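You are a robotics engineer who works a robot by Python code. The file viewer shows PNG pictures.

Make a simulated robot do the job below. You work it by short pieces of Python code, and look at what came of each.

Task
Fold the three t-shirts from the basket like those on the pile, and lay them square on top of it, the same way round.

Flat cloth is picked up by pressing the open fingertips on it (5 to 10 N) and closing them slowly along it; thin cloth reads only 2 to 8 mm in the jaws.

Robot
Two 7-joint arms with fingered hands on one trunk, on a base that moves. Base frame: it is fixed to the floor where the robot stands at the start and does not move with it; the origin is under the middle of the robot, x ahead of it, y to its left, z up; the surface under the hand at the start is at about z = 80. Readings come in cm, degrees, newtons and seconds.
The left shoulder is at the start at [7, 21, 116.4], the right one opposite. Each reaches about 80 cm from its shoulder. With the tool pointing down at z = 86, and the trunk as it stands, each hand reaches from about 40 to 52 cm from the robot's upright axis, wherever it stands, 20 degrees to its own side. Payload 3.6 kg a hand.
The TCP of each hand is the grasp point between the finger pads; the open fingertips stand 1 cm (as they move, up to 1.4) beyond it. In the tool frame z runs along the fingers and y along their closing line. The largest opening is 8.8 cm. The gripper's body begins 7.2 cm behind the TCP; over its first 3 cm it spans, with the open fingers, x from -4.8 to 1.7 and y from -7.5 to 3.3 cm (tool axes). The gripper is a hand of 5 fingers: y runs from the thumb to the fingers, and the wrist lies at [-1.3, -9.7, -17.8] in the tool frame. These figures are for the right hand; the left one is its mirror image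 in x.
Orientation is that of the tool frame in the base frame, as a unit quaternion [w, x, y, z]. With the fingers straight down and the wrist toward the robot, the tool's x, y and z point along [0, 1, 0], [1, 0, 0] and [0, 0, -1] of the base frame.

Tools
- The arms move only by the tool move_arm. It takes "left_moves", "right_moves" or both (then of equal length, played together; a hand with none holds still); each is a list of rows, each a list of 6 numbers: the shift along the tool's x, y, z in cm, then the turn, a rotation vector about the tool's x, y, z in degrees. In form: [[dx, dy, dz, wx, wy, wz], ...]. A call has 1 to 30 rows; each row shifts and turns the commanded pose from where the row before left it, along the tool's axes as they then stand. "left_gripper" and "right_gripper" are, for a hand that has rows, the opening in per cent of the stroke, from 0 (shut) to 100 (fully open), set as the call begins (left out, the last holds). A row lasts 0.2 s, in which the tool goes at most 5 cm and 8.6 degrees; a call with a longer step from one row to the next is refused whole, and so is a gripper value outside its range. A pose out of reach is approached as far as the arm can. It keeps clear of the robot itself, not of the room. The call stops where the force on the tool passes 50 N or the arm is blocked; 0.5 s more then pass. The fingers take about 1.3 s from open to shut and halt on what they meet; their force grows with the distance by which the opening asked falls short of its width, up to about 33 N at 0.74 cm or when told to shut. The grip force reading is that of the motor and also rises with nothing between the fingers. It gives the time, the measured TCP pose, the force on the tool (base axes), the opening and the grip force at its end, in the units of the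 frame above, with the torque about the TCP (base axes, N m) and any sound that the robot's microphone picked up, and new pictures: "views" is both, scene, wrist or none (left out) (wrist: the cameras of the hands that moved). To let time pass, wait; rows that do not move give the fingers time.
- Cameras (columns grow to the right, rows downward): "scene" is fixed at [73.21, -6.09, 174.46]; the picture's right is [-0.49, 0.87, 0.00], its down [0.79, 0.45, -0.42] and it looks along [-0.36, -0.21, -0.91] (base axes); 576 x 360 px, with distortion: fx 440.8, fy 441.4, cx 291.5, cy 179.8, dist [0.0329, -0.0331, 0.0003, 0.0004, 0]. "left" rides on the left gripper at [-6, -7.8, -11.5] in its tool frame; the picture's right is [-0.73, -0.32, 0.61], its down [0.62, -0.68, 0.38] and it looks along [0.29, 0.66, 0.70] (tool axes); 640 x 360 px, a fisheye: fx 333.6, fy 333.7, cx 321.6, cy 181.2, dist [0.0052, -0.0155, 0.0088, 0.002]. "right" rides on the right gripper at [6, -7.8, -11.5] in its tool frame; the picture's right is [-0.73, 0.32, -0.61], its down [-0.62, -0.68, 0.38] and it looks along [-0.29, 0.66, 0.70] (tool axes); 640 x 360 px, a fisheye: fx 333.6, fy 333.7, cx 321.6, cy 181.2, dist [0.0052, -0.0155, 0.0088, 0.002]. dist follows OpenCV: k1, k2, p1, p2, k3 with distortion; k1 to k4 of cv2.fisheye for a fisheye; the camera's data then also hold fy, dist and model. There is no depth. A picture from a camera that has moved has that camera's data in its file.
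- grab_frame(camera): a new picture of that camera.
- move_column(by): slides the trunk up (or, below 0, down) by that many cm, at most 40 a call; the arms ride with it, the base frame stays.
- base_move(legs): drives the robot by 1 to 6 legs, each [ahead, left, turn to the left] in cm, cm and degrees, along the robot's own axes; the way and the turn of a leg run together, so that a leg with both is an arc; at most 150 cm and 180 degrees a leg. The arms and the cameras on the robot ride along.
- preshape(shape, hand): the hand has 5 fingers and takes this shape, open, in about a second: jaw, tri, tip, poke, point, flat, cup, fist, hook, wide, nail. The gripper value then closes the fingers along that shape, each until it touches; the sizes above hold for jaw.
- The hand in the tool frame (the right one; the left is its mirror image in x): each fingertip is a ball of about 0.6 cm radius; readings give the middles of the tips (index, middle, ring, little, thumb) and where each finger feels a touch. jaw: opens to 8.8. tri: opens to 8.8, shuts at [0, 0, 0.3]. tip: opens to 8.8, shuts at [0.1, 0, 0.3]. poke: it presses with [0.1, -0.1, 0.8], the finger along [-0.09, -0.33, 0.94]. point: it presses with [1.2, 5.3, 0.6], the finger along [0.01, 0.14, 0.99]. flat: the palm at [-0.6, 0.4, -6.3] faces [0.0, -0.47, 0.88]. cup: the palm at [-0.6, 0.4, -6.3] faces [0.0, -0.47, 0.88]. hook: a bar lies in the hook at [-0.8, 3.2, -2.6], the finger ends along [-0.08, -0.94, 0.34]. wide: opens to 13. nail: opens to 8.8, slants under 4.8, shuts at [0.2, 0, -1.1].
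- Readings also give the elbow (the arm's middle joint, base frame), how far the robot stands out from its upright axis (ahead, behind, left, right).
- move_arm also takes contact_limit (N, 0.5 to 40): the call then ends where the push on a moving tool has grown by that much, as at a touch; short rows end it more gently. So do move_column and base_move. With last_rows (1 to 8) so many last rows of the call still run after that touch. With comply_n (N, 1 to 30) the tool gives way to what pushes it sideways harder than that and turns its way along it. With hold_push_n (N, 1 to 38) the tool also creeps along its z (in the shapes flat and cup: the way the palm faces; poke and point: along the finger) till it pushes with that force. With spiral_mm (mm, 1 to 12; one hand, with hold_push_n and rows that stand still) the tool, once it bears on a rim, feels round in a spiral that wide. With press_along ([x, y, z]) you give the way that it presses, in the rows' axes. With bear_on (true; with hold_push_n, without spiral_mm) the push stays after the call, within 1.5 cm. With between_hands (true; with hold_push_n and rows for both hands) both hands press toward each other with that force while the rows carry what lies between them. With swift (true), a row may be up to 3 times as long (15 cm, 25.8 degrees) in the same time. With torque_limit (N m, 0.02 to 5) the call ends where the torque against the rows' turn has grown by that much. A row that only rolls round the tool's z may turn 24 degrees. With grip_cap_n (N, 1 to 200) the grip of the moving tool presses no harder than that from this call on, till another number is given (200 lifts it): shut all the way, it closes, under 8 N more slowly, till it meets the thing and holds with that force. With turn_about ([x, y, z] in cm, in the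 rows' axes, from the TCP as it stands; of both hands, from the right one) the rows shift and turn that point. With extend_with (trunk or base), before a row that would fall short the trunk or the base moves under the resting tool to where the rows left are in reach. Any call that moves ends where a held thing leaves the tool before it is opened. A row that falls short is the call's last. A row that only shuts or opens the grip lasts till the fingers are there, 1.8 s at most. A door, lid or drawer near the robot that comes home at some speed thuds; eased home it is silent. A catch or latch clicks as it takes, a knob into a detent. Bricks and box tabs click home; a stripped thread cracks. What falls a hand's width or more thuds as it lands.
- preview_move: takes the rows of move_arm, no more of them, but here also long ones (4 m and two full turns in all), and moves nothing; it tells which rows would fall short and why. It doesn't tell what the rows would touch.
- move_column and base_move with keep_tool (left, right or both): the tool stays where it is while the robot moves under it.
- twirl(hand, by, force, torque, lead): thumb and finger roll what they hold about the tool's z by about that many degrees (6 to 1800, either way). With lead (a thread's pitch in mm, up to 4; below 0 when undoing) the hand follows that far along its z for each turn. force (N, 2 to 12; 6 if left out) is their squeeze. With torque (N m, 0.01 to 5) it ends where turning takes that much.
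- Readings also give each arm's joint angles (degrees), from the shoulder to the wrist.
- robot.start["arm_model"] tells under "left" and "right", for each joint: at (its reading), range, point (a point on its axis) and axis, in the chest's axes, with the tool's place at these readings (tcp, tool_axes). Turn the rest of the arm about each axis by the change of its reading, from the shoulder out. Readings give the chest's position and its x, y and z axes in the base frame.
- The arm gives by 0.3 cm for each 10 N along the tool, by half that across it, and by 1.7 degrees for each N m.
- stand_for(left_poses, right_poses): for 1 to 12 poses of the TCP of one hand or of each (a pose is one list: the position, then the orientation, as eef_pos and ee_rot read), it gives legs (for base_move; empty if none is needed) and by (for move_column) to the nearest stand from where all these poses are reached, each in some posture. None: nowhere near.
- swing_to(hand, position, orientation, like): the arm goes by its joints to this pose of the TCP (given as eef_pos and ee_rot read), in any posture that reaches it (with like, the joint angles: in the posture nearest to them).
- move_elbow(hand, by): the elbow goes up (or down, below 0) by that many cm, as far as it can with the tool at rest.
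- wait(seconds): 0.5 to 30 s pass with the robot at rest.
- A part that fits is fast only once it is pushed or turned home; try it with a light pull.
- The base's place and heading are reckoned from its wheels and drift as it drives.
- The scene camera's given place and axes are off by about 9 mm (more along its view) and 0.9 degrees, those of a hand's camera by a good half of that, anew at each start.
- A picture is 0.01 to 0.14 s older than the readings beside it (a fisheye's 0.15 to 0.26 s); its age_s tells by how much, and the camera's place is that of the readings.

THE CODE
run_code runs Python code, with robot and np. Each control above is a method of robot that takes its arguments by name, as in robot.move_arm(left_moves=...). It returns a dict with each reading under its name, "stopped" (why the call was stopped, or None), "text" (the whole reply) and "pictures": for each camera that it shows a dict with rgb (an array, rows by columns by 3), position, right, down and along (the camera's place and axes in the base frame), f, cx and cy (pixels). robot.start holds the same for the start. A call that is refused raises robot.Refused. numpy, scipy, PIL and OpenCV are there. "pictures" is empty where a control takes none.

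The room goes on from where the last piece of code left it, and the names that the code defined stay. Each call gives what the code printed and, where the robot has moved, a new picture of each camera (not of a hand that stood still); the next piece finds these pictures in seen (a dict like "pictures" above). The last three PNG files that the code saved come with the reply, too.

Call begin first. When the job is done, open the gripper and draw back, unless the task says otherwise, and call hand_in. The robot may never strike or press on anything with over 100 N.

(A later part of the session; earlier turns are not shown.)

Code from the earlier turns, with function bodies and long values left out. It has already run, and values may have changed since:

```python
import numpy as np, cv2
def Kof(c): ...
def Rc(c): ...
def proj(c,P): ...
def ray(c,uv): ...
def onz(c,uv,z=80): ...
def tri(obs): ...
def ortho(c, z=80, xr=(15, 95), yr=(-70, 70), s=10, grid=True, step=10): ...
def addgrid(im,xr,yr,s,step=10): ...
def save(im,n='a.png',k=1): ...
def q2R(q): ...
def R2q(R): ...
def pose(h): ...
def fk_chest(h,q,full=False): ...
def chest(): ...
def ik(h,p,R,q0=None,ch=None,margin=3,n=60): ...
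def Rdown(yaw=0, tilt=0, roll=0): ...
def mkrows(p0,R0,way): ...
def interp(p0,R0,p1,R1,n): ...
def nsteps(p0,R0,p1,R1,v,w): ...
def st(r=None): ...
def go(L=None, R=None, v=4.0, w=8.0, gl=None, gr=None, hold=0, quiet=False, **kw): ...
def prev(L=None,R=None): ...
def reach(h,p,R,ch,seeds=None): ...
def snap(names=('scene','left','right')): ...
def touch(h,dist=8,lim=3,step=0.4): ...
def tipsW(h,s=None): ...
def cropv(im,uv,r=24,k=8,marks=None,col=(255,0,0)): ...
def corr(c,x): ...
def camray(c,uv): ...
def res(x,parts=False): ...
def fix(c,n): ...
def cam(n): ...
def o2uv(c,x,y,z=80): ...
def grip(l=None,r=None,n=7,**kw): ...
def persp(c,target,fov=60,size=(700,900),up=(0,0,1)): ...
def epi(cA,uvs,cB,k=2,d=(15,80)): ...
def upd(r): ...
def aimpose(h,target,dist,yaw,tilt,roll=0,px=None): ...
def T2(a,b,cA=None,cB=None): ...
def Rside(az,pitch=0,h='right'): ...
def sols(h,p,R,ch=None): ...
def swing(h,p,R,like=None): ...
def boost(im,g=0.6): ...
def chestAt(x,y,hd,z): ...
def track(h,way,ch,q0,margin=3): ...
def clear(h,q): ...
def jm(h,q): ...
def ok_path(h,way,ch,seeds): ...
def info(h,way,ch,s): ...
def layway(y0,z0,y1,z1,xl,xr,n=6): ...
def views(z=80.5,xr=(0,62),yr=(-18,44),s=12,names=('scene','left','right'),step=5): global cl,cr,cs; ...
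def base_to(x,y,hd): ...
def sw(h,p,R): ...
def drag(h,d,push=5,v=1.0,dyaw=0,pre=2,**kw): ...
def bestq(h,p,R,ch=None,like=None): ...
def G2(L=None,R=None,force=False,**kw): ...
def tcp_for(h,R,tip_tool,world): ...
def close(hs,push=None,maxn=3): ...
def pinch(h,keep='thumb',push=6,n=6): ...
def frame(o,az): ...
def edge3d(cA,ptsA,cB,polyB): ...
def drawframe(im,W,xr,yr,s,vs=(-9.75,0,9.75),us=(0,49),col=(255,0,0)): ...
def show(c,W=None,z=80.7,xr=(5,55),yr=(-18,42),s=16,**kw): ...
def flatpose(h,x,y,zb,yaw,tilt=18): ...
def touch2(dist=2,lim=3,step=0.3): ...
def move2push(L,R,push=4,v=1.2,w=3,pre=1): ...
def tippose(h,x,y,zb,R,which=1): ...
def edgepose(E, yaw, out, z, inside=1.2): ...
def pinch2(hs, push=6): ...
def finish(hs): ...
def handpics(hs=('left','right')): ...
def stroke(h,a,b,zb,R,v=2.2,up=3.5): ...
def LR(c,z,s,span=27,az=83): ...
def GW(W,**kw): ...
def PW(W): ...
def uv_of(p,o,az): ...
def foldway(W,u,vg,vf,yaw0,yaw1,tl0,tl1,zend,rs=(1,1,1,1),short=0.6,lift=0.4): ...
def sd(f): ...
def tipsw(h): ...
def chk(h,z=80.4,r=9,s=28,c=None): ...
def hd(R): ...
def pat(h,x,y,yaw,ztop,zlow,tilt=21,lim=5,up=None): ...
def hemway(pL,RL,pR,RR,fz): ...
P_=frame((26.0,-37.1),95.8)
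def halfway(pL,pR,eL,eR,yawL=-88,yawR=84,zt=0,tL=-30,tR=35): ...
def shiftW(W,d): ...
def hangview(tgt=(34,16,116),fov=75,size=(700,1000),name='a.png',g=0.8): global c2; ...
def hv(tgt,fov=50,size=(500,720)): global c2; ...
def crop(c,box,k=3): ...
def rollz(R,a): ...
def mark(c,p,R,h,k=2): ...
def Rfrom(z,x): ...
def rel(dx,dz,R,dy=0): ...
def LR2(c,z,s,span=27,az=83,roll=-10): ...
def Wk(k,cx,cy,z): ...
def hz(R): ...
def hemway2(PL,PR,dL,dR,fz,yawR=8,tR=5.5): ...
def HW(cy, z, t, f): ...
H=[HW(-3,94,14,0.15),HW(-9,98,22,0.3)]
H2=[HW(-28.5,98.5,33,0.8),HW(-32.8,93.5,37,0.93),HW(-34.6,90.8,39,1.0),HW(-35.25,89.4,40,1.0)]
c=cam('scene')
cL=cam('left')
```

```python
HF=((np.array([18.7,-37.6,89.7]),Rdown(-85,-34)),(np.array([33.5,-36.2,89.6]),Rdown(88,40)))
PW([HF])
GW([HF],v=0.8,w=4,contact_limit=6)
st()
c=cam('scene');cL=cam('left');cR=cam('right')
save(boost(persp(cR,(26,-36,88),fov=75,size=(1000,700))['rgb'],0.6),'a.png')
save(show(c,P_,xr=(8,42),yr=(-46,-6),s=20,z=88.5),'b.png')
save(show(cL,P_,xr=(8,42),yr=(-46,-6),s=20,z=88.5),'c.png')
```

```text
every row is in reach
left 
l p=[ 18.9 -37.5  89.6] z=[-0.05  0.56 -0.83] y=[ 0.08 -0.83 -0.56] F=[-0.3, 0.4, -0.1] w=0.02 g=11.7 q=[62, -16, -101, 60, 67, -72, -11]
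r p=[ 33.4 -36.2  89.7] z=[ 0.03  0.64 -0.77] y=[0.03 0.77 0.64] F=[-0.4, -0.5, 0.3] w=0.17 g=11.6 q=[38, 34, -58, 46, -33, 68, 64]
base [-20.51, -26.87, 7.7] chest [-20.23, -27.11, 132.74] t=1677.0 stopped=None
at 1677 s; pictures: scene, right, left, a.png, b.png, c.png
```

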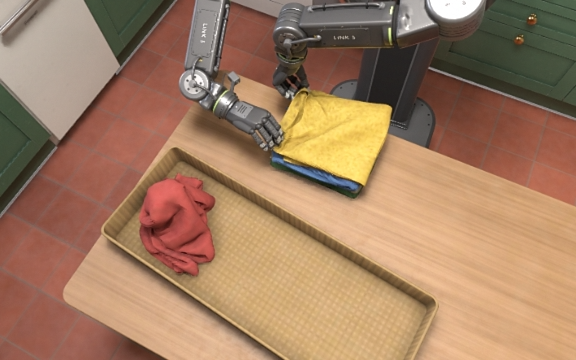

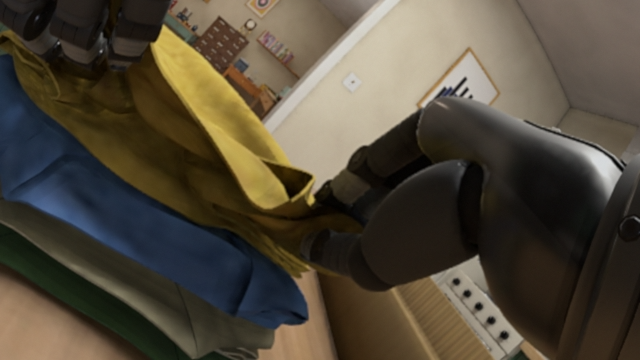

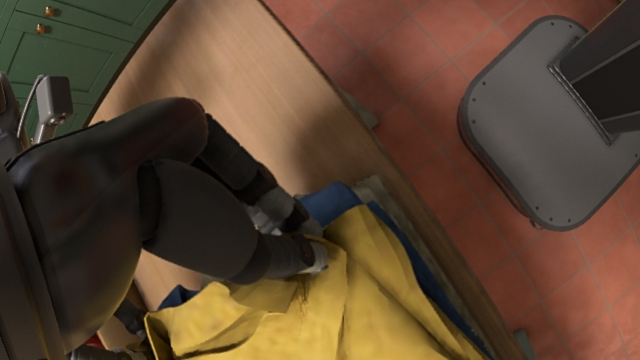

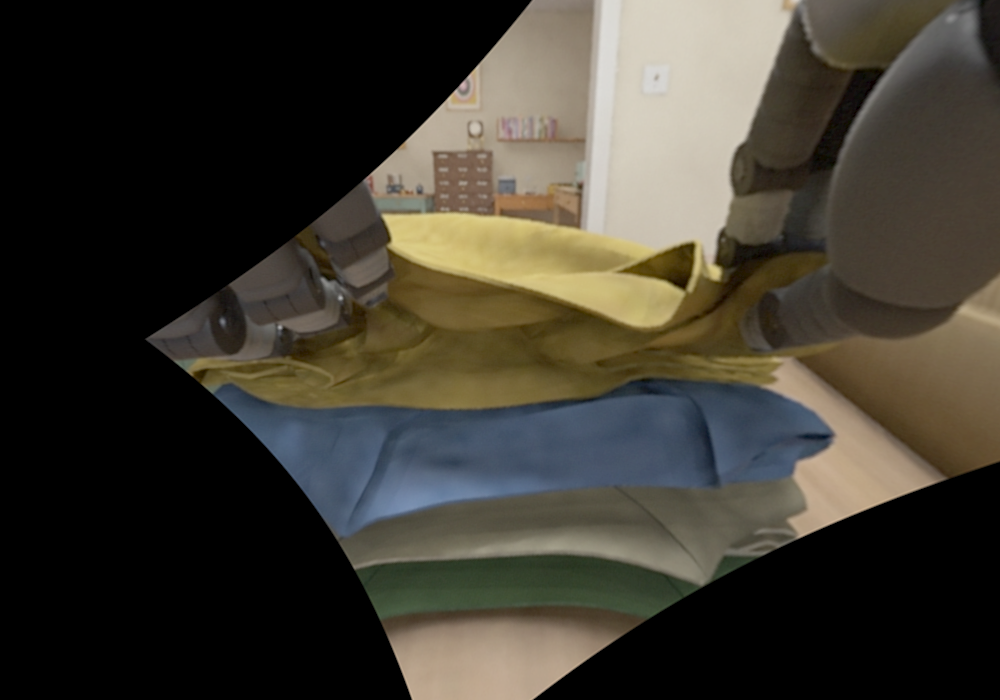

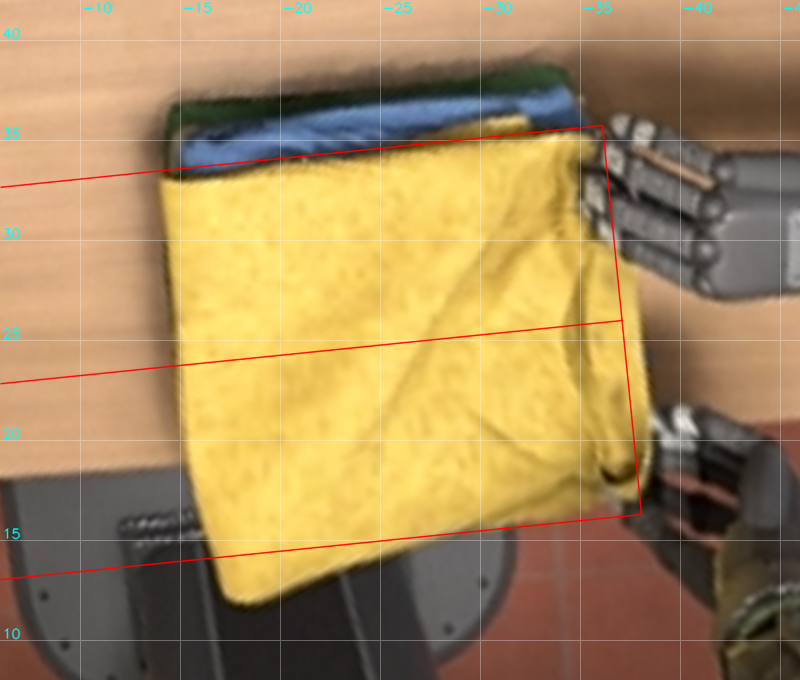

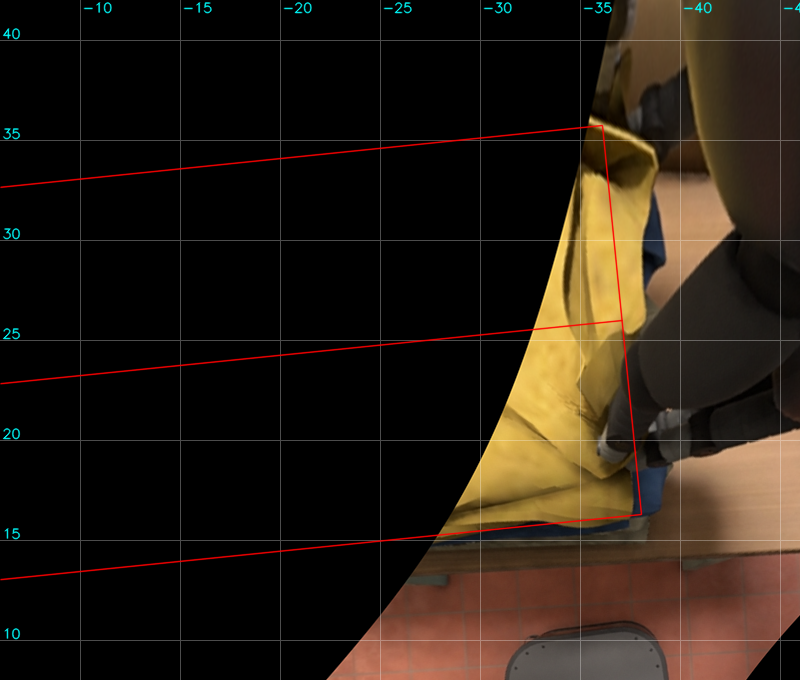

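```python
GW([((np.array([18.3,-37.7,89.0]),Rdown(-85,-36)),(np.array([33.6,-36.2,89.1]),Rdown(88,42)))],v=0.5,w=4,contact_limit=5)
grip(28,30)
pL,RL=pose('left');pR,RR=pose('right')
G2(L=(pL+np.array([0.2,-2.6,1.0]),RL),R=(pR+np.array([0,-3.5,0.6]),RR),v=0.8,force=True)
upd(robot.move_column(by=6)); st()
base_to(-28,-30,0)
c=cam('scene');cL=cam('left');cR=cam('right')
save(c['rgb'][60:220,240:420],'a.png',5)
save(show(c,P_,xr=(8,42),yr=(-46,-6),s=20,z=88.5),'b.png')
```

```text
left off by 1.7 cm 0.0 deg [ 18.2 -38.8  89.6]
right off by 1.5 cm 0.0 deg [ 33.6 -38.3  89.5]
l p=[ 18.4 -38.7  95.4] z=[-0.06  0.59 -0.81] y=[ 0.07 -0.8  -0.59] F=[-0.7, 0.6, 0.4] w=2.50 g=0.0 q=[60, -21, -101, 55, 67, -74, -12]
r p=[ 33.6 -38.4  95.4] z=[ 0.03  0.67 -0.74] y=[0.02 0.74 0.67] F=[0.0, 0.2, -0.1] w=2.52 g=0.0 q=[39, 32, -57, 38, -32, 75, 60]
base [-20.51, -26.87, 7.7] chest [-20.11, -27.28, 138.52] t=1684.2 stopped=None
at 1686 s; pictures: scene, right, left, a.png, b.png
```

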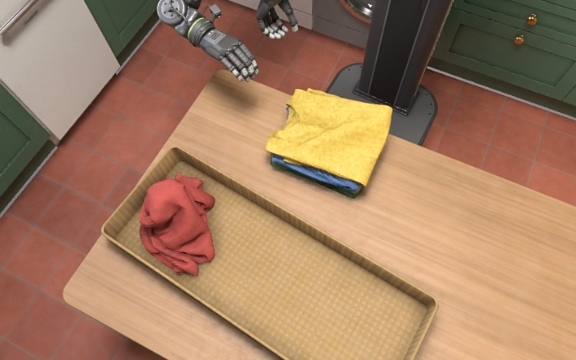

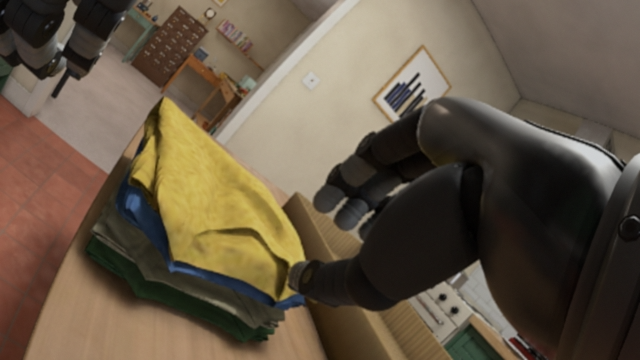

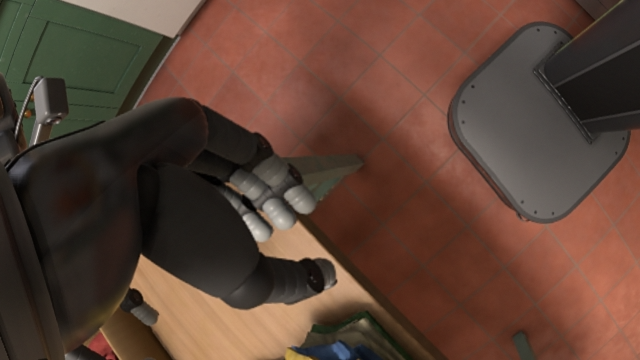

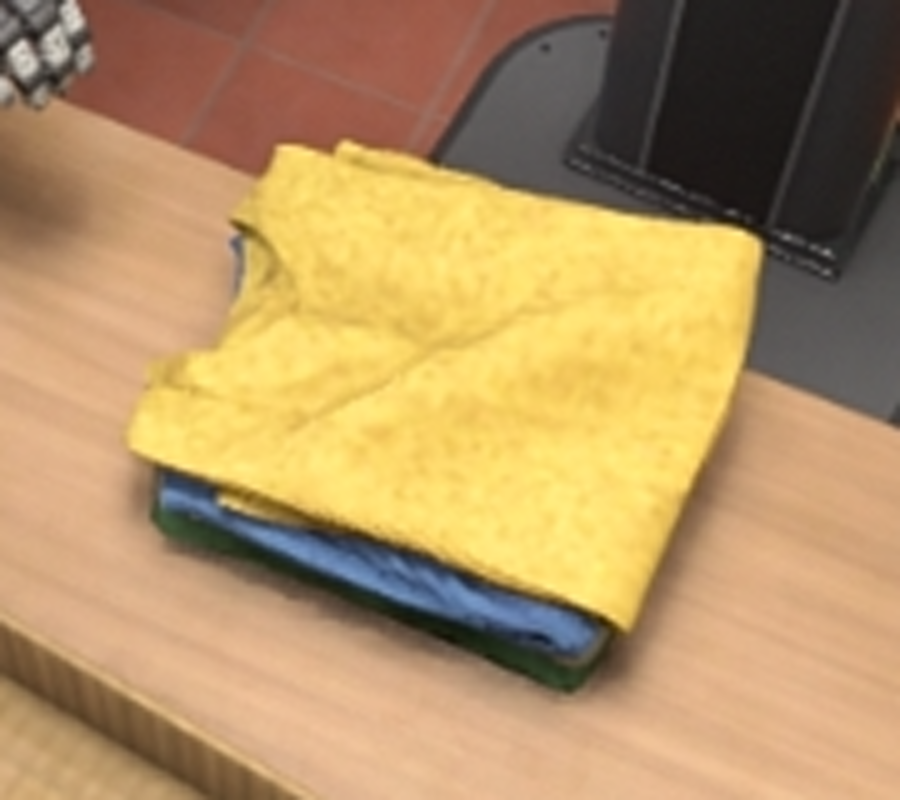

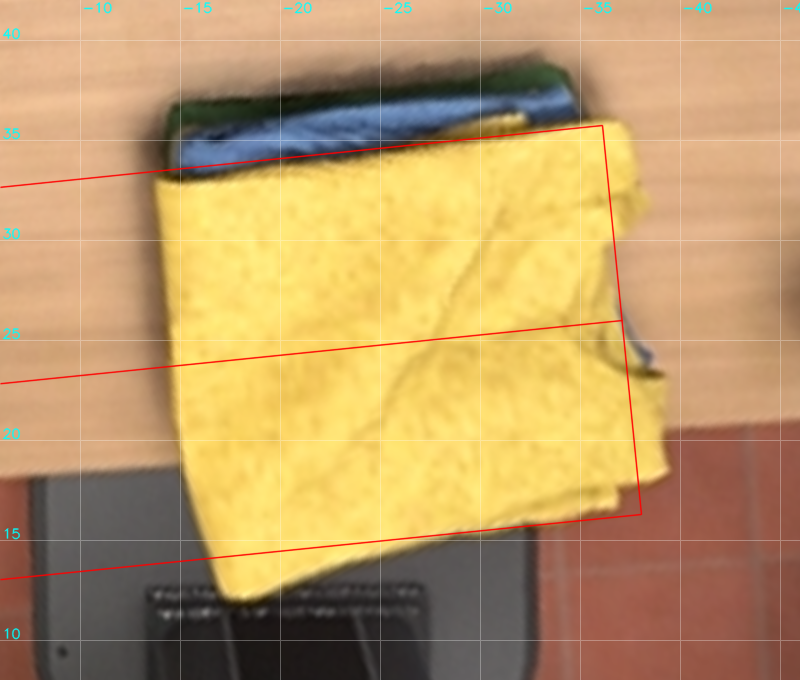

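```python
A_=persp(cR,(24,-30,86),fov=55,size=(1000,750)); save(boost(A_['rgb'],0.7),'a.png')
base_to(-34,-26,0)
G2(L=(np.array([10,-25,103.]),Rdown(-55,-10)),R=(np.array([20,-50,103.]),Rdown(55,25)),v=4)
G2(L=(np.array([9,-12,100.]),Rdown(-25,15)),R=(np.array([10,-42,100.]),Rdown(25,15)),v=4)
upd(robot.move_column(by=-6)); st()
cL=cam('left');cR=cam('right')
B_=persp(cL,(20,-24,86),fov=55,size=(1000,750)); save(boost(B_['rgb'],0.7),'b.png')
C_=persp(cR,(20,-26,86),fov=55,size=(1000,750)); save(boost(C_['rgb'],0.7),'c.png')
```

```text
l p=[  9.1 -12.   93.9] z=[ 0.23 -0.12 -0.97] y=[ 0.87 -0.41  0.26] F=[0.6, 0.5, 0.1] w=2.50 g=0.1 q=[33, 58, -75, 123, -2, -44, 67]
r p=[ 10.1 -42.2  94. ] z=[ 0.23  0.11 -0.97] y=[0.87 0.41 0.26] F=[0.5, -0.4, 0.1] w=2.52 g=0.0 q=[82, 55, -132, 121, -17, -43, 107]
base [-34.61, -25.92, -0.2] chest [-34.03, -25.76, 132.4] t=1692.8 stopped=None
at 1693 s; pictures: scene, right, left, a.png, b.png, c.png
```

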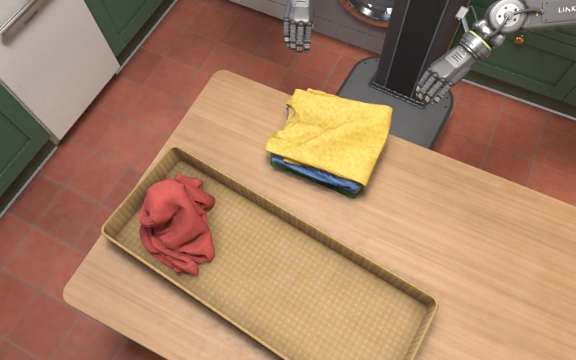

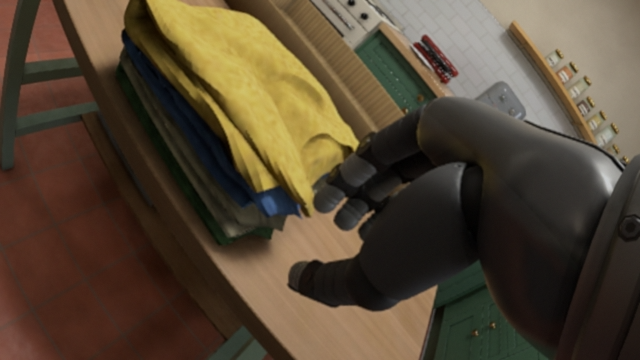

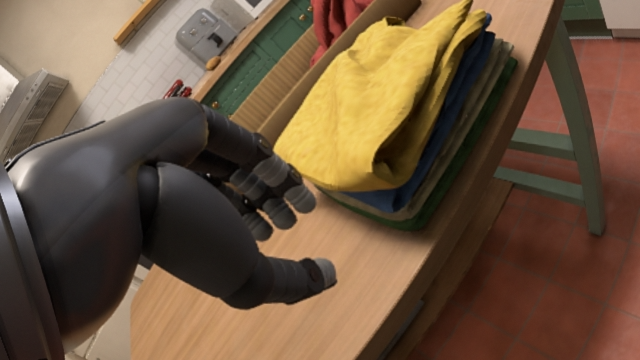

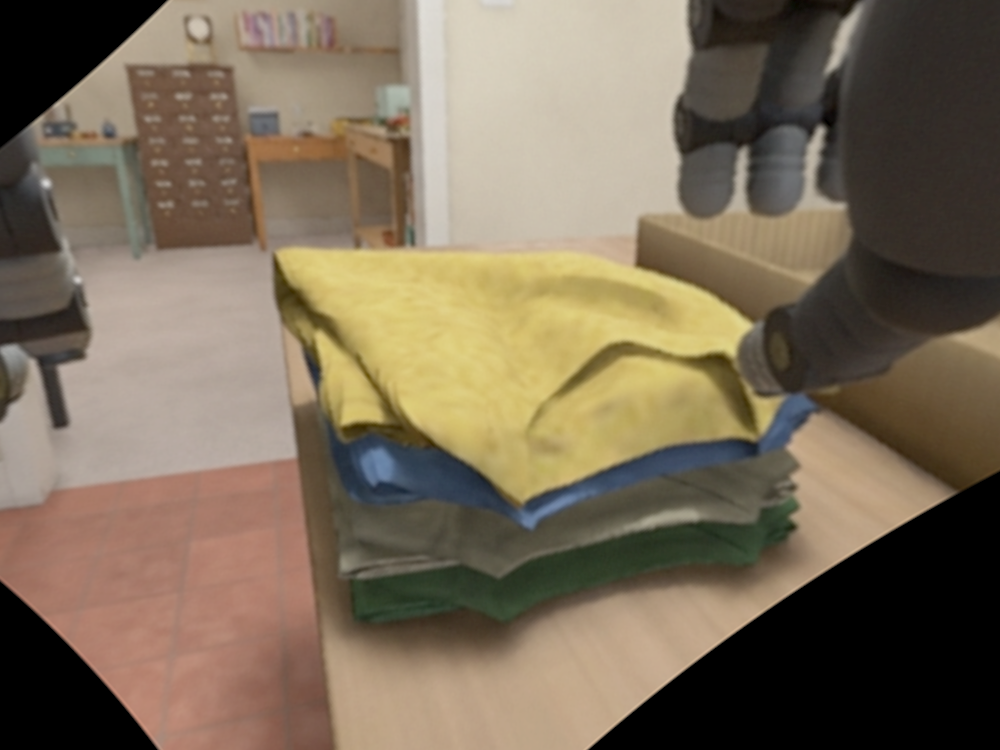

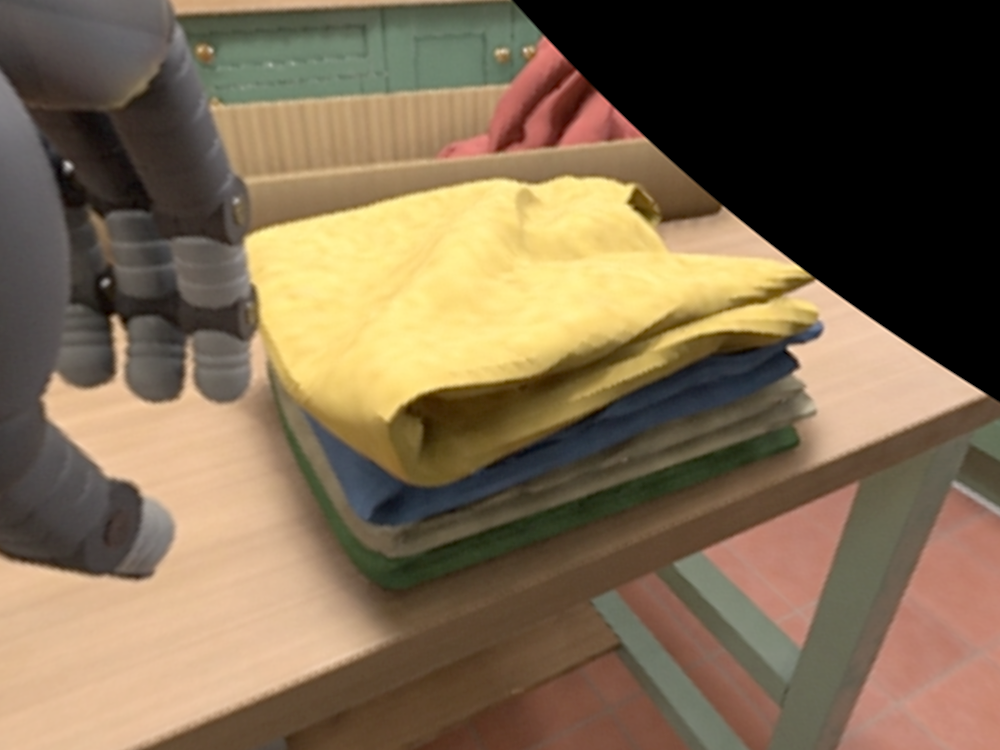

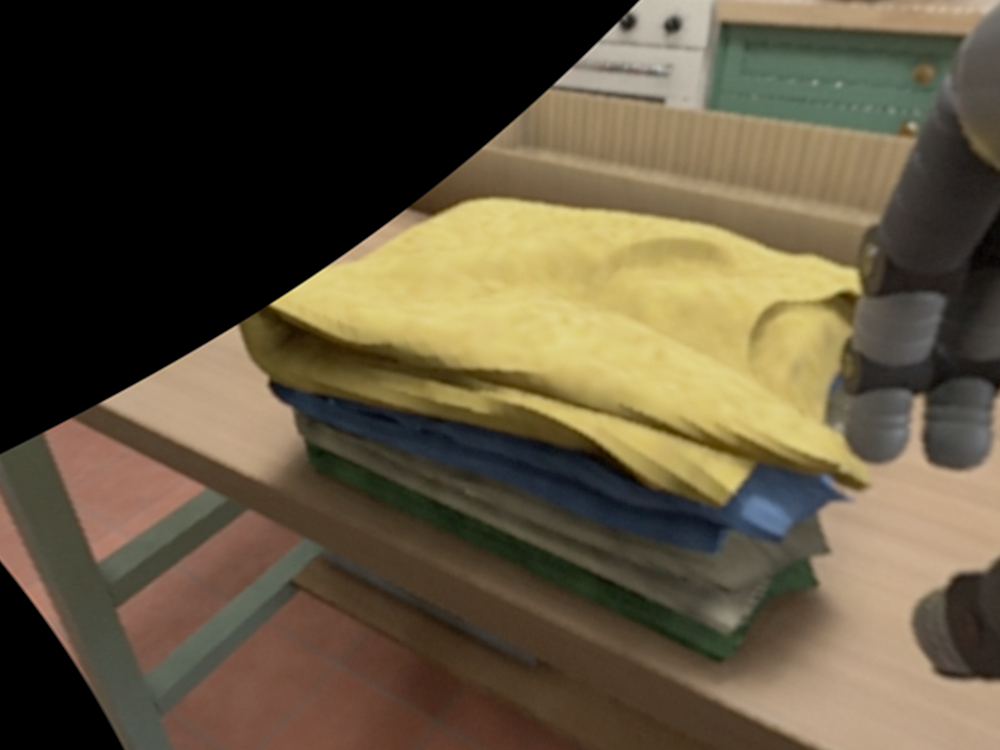

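```python
G2(L=(np.array([9,-12,99.]),Rdown(-15,18)),R=(np.array([8,-50,99.]),Rdown(10,15)),v=4)
upd(robot.preshape(shape='flat',hand='left'))
base_to(-28,-34,0)
for x,y in [(19,-18.5),(26,-17.5),(32,-17),(28,-27)]:
    p,R=flatpose('left',x,y,92,0,21); print(p,prev(L=(p,R))[:60].split('\n')[0])
```

```text
[ 12.20527071 -19.5         88.25649291] every row is in reach
[ 19.20527071 -18.5         88.25649291] every row is in reach
[ 25.20527071 -18.          88.25649291] every row is in reach
[ 21.20527071 -28.          88.25649291] every row is in reach
at 1698 s; pictures: scene, right, left
```

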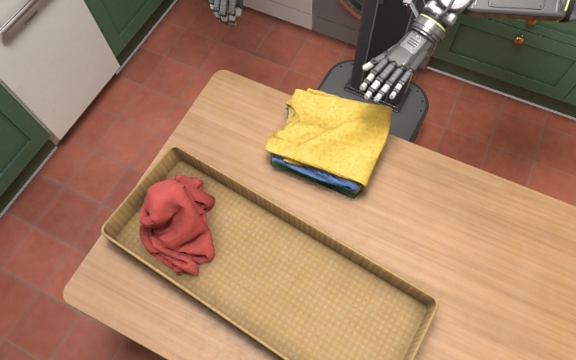

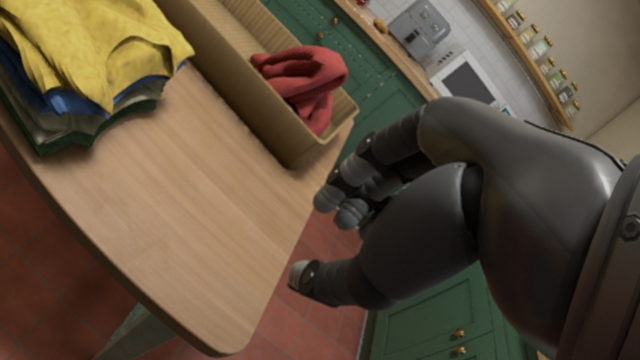

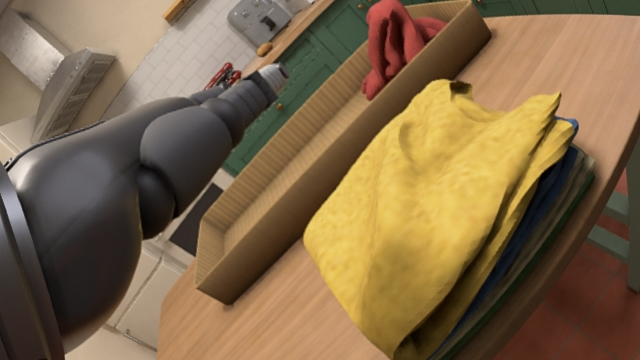

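```python
for x,y in [(17.5,-18.5),(24.5,-17.5),(31,-17),(28,-28)]:
    pat('left',x,y,0,92.5,86.0,tilt=24,lim=4)
pL,RL=pose('left')
G2(L=(np.array([12,-12,98.]),Rdown(-25,15)),v=4)
upd(robot.preshape(shape='jaw',hand='left'))
G2(R=(np.array([14,-42,96.]),Rdown(25,15)),v=4)
cL=cam('left');cR=cam('right');c=cam('scene')
B_=persp(cL,(20,-24,86),fov=55,size=(1000,750)); save(boost(B_['rgb'],0.7),'b.png')
C_=persp(cR,(20,-26,86),fov=55,size=(1000,750)); save(boost(C_['rgb'],0.7),'c.png')
save(show(c,P_,xr=(8,42),yr=(-46,-6),s=20,z=88.5),'a.png')
```

```text
pat 17.5 -18.5 bottom z 86.05 [0.1, -0.1, 1.7]
pat 24.5 -17.5 bottom z 86.19 [-0.3, 0.5, 3.1]
pat 31 -17 bottom z 86.0 [-0.8, 0.2, 2.6]
pat 28 -28 bottom z 86.29 [-0.4, 1.1, 3.4]
at 1727 s; pictures: scene, right, left, b.png, c.png, a.png
```

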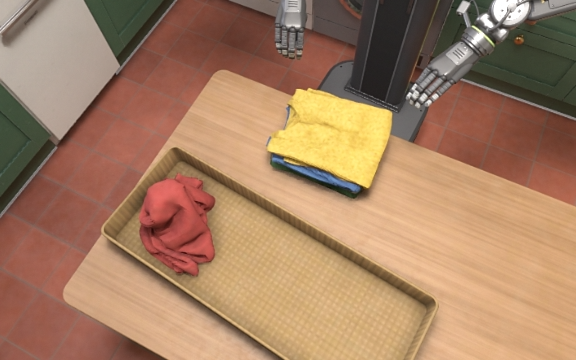

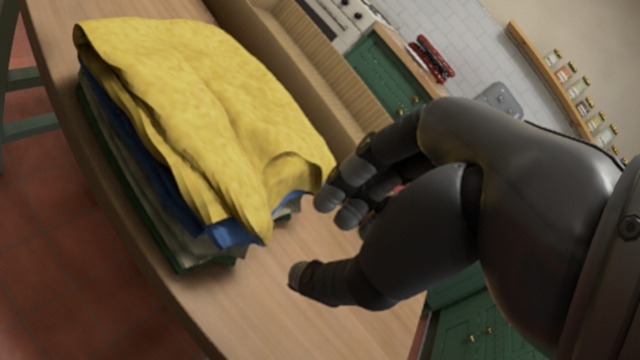

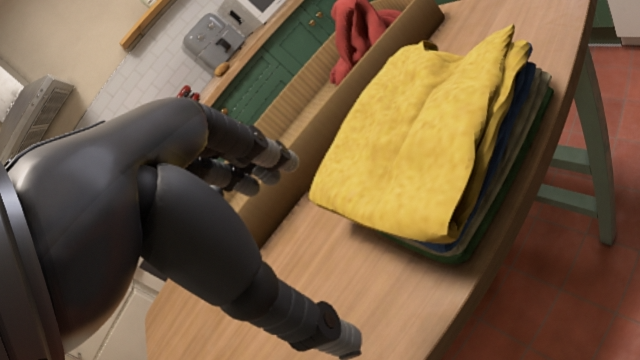

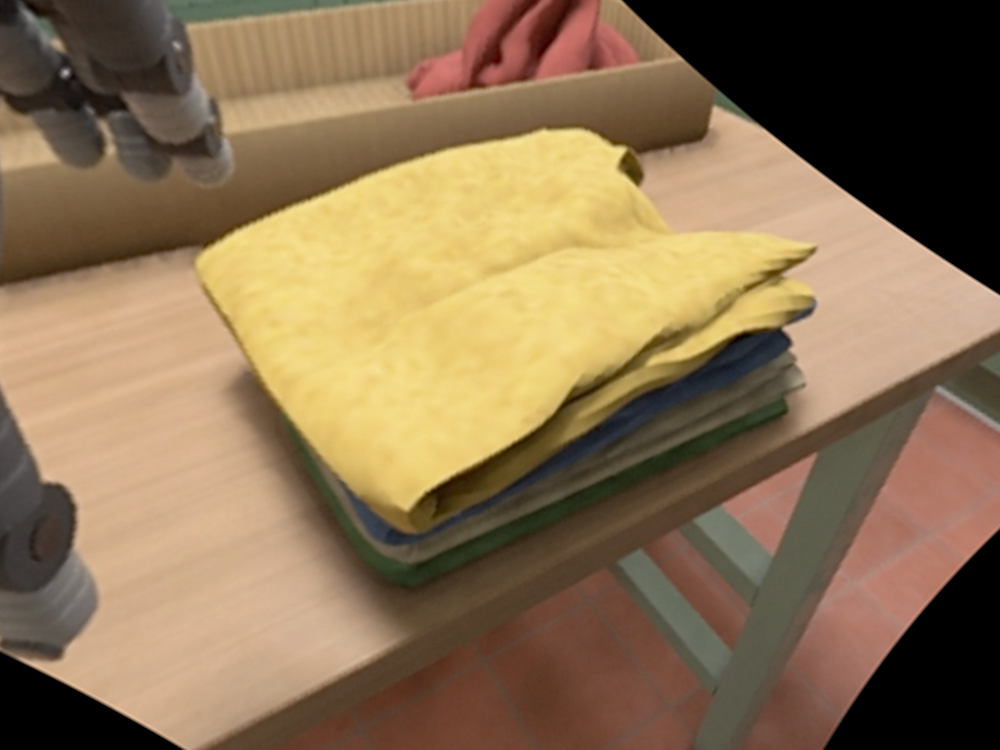

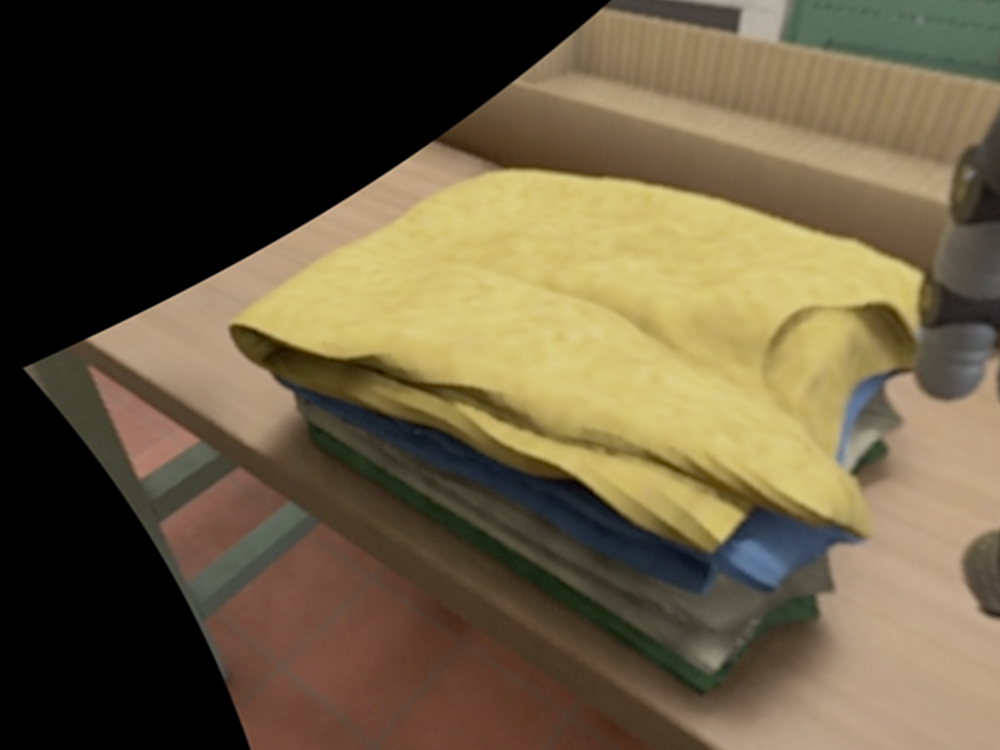

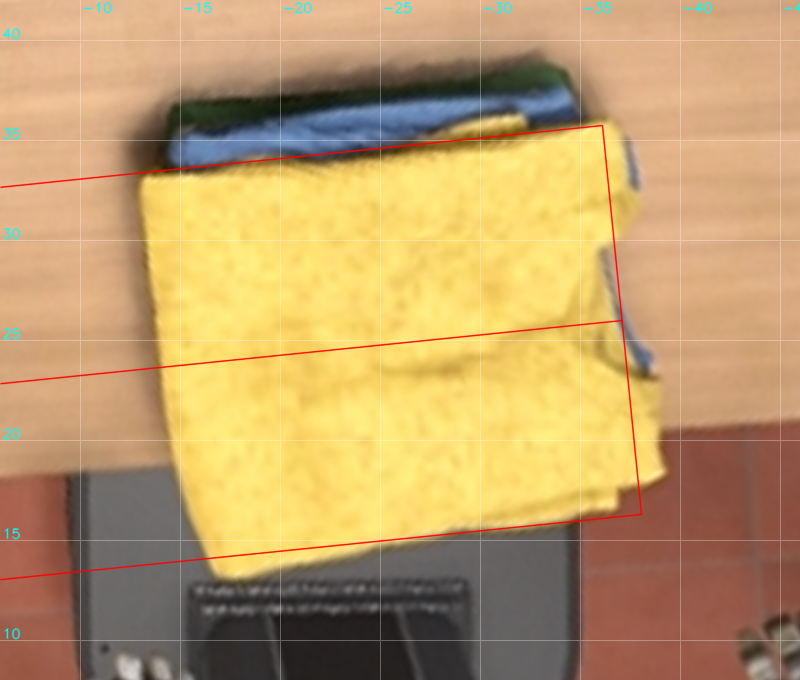

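```python
G2(L=(np.array([14,-8,104.]),Rdown(-10,20)),R=(np.array([20,-48,104.]),Rdown(15,20)),v=4,gl=60,gr=60)
base_to(-10,-36,0)
st()
p,R=aimpose('right',(56,-47,85),30,25,5); print(p,prev(R=(p,R))[:100])
G2(R=(p,R),v=4)
cR=cam('right');c=cam('scene')
A1=persp(cR,(56,-47,84),fov=55,size=(1000,800)); save(boost(A1['rgb'],0.7),'a.png')
A0=persp(c,(56,-47,84),fov=17,size=(900,800)); save(boost(A0['rgb'],0.8),'b.png')
```

```text
l p=[ 30.9 -10.2 104.1] z=[ 0.33 -0.05 -0.94] y=[ 0.93 -0.17  0.34] F=[-0.1, -0.8, 0.2] w=5.28 g=0.1 q=[28, 84, -65, 139, -4, -46, 84]
r p=[ 37.2 -50.2 104. ] z=[ 0.33  0.09 -0.94] y=[0.9  0.25 0.35] F=[0.3, -0.6, 0.3] w=5.41 g=0.1 q=[80, 58, -113, 131, 1, -58, 94]
base [-10.28, -36.37, -0.0] chest [-10.11, -35.98, 132.84] t=1733.8 stopped=None
[ 51.53618165 -55.10348546  99.79335103] every row is in reach
right fingertips at the last pose, as now bent (base frame): [[54.2, -53.3, 99
at 1735 s; pictures: scene, right, left, a.png, b.png
```

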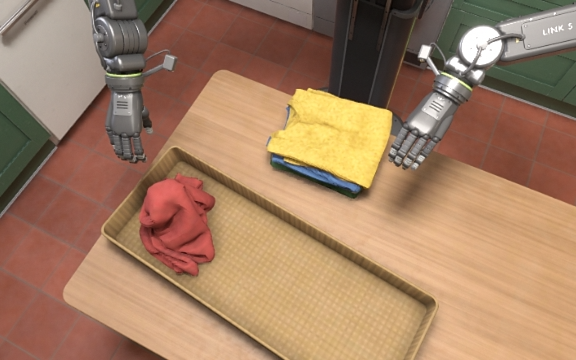

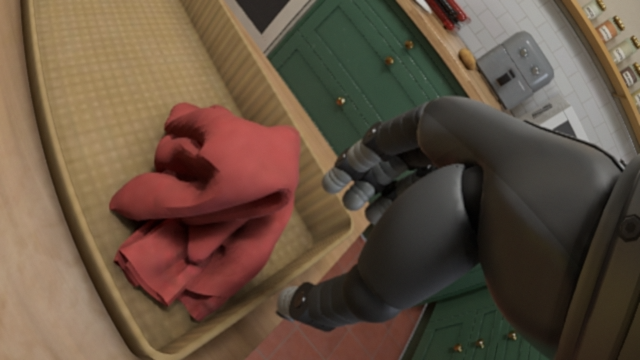

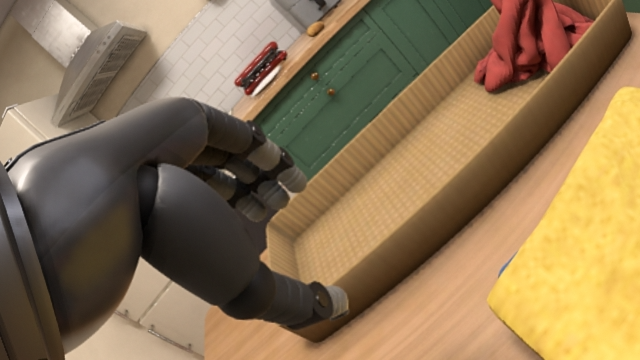

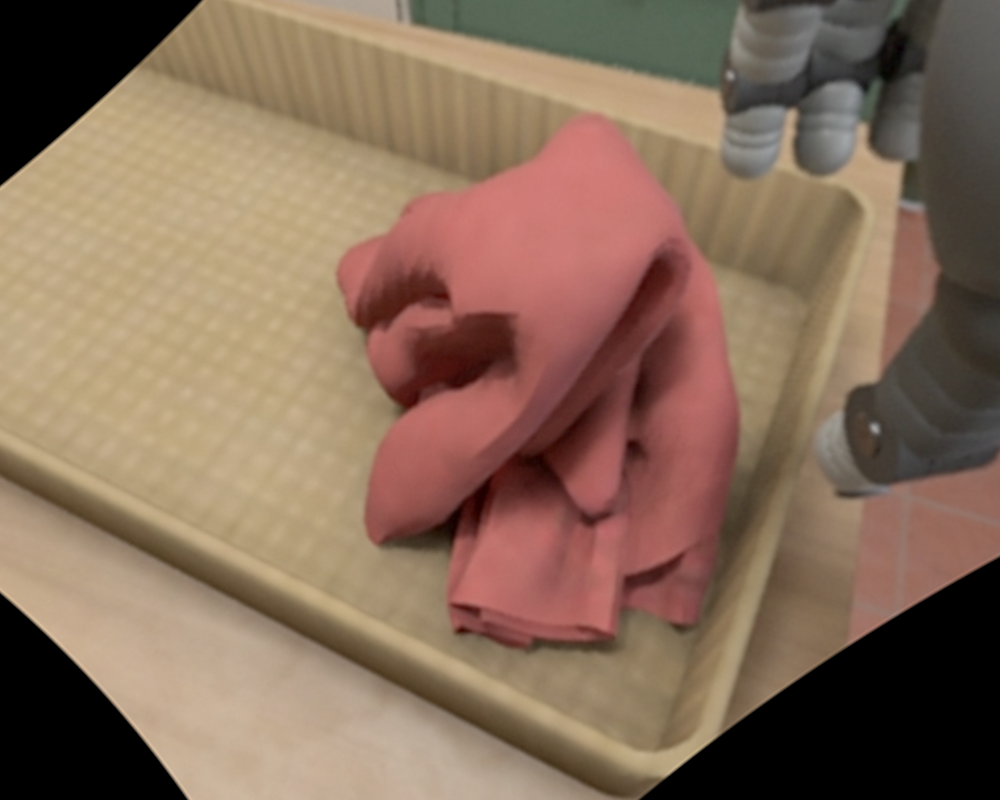

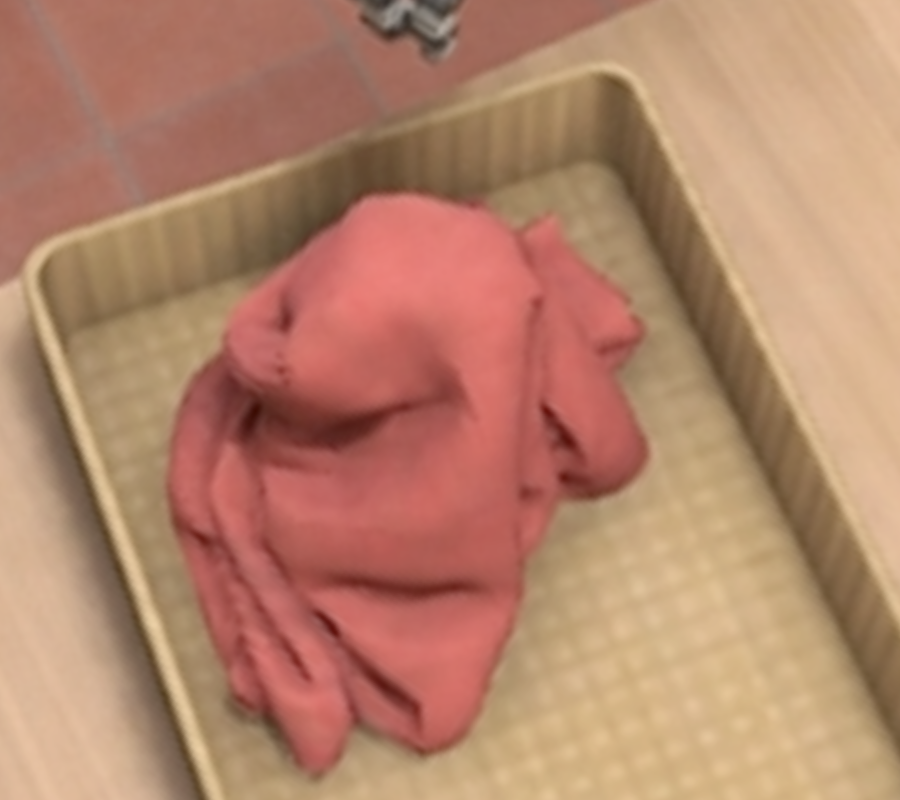

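```python
print(T2((452,603),(640,328),A1,A0), T2((612,635),(555,218),A1,A0), T2((378,540),(645,465),A1,A0), T2((590,118),(280,375),A1,A0))
save(show(cR,xr=(42,68),yr=(-62,-34),s=30,z=82),'a.png')
save(show(c,xr=(42,68),yr=(-62,-34),s=30,z=82),'b.png')
```

```text
[ 47.9 -48.1  82.1] d=74.5 [array([-10.9,   5.5]), array([-10.9,  -3.4])]
[ 49.  -53.8  82.5] d=77.9 [array([-13.3,   4.9]), array([-11.1,  -6.2])]
[ 49.7 -43.6  79.7] d=74.2 [array([-10.9,   5.6]), array([-12.4,  -3.2])]
[ 62.8 -47.   92.3] d=70.0 [array([-14.4,   5.4]), array([-11.9,  -9.9])]
[ 47.93340423 -48.08153056  82.0753315 ] [ 49.00969783 -53.78942592  82.49923512] [ 49.70356039 -43.64718327  79.67612744] [ 62.81411846 -46.9830164   92.33812418]
at 1735 s; pictures: a.png, b.png
```

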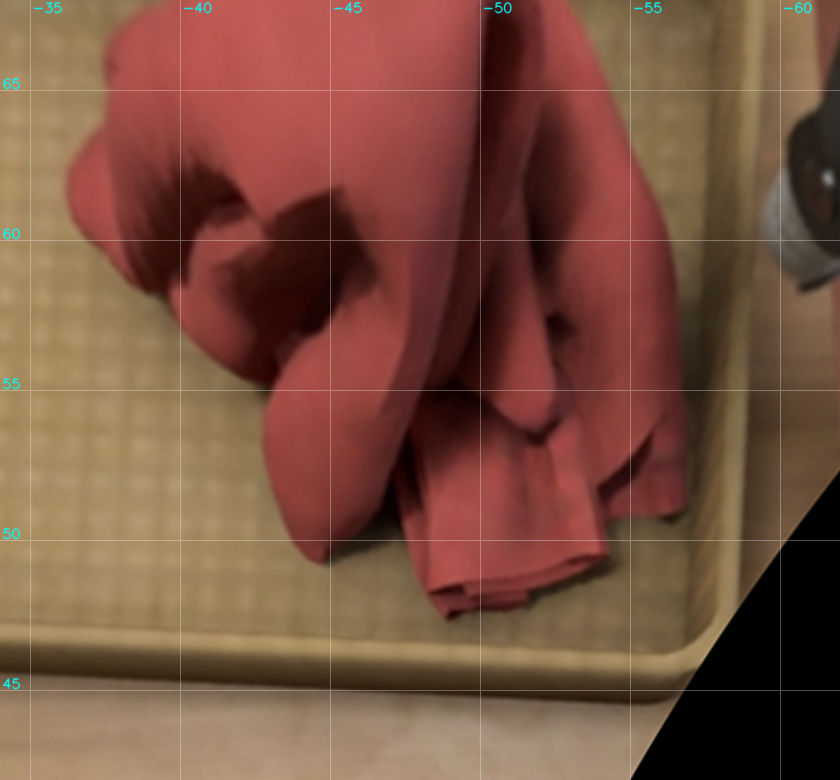

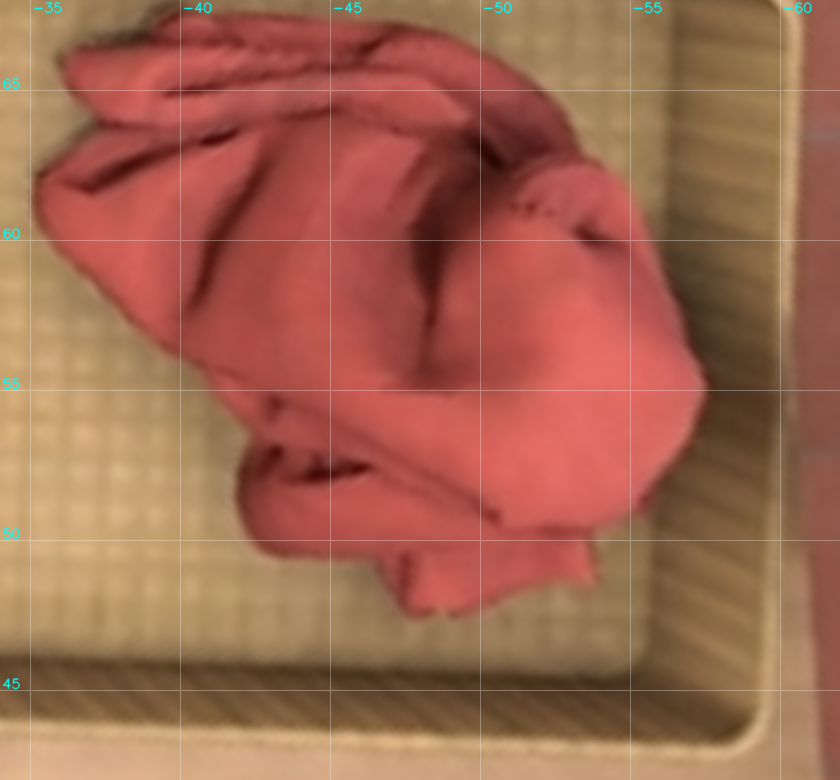

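```python
G2(R=(np.array([36,-62,106.]),Rdown(10,20)),v=4)
base_to(-11,-49,0)
upd(robot.move_column(by=-6))
RL=Rdown(-78,0)
print(prev(L=(np.array([50.3,-50.8,96.]),RL))[:100])
G2(L=(np.array([48,-46,99.]),RL),v=4,gl=62)
G2(L=(np.array([50.3,-50.8,90.]),RL),v=3)
st()
cL=cam('left')
save(boost(chk('left',z=82.2),0.7),'a.png')
save(boost(persp(cL,(50,-51,82),fov=55,size=(900,700))['rgb'],0.6),'b.png')
```

```text
every row is in reach
left fingertips at the last pose, as now bent (base frame): [[50.5, -54.0, 95.
l p=[ 50.3 -50.8  90. ] z=[ 0.01  0.   -1.  ] y=[ 0.21 -0.98  0.  ] F=[-0.1, -0.2, -0.4] w=5.65 g=0.0 q=[65, 7, -74, 42, 94, -55, -56]
r p=[ 35.1 -75.5 100. ] z=[ 0.34  0.06 -0.94] y=[0.93 0.16 0.34] F=[0.0, 0.5, 0.6] w=5.41 g=0.0 q=[82, 82, -112, 134, 5, -43, 85]
base [-10.96, -49.11, 0.1] chest [-10.6, -49.19, 126.47] t=1745.7 stopped=None
at 1746 s; pictures: scene, right, left, a.png, b.png
```

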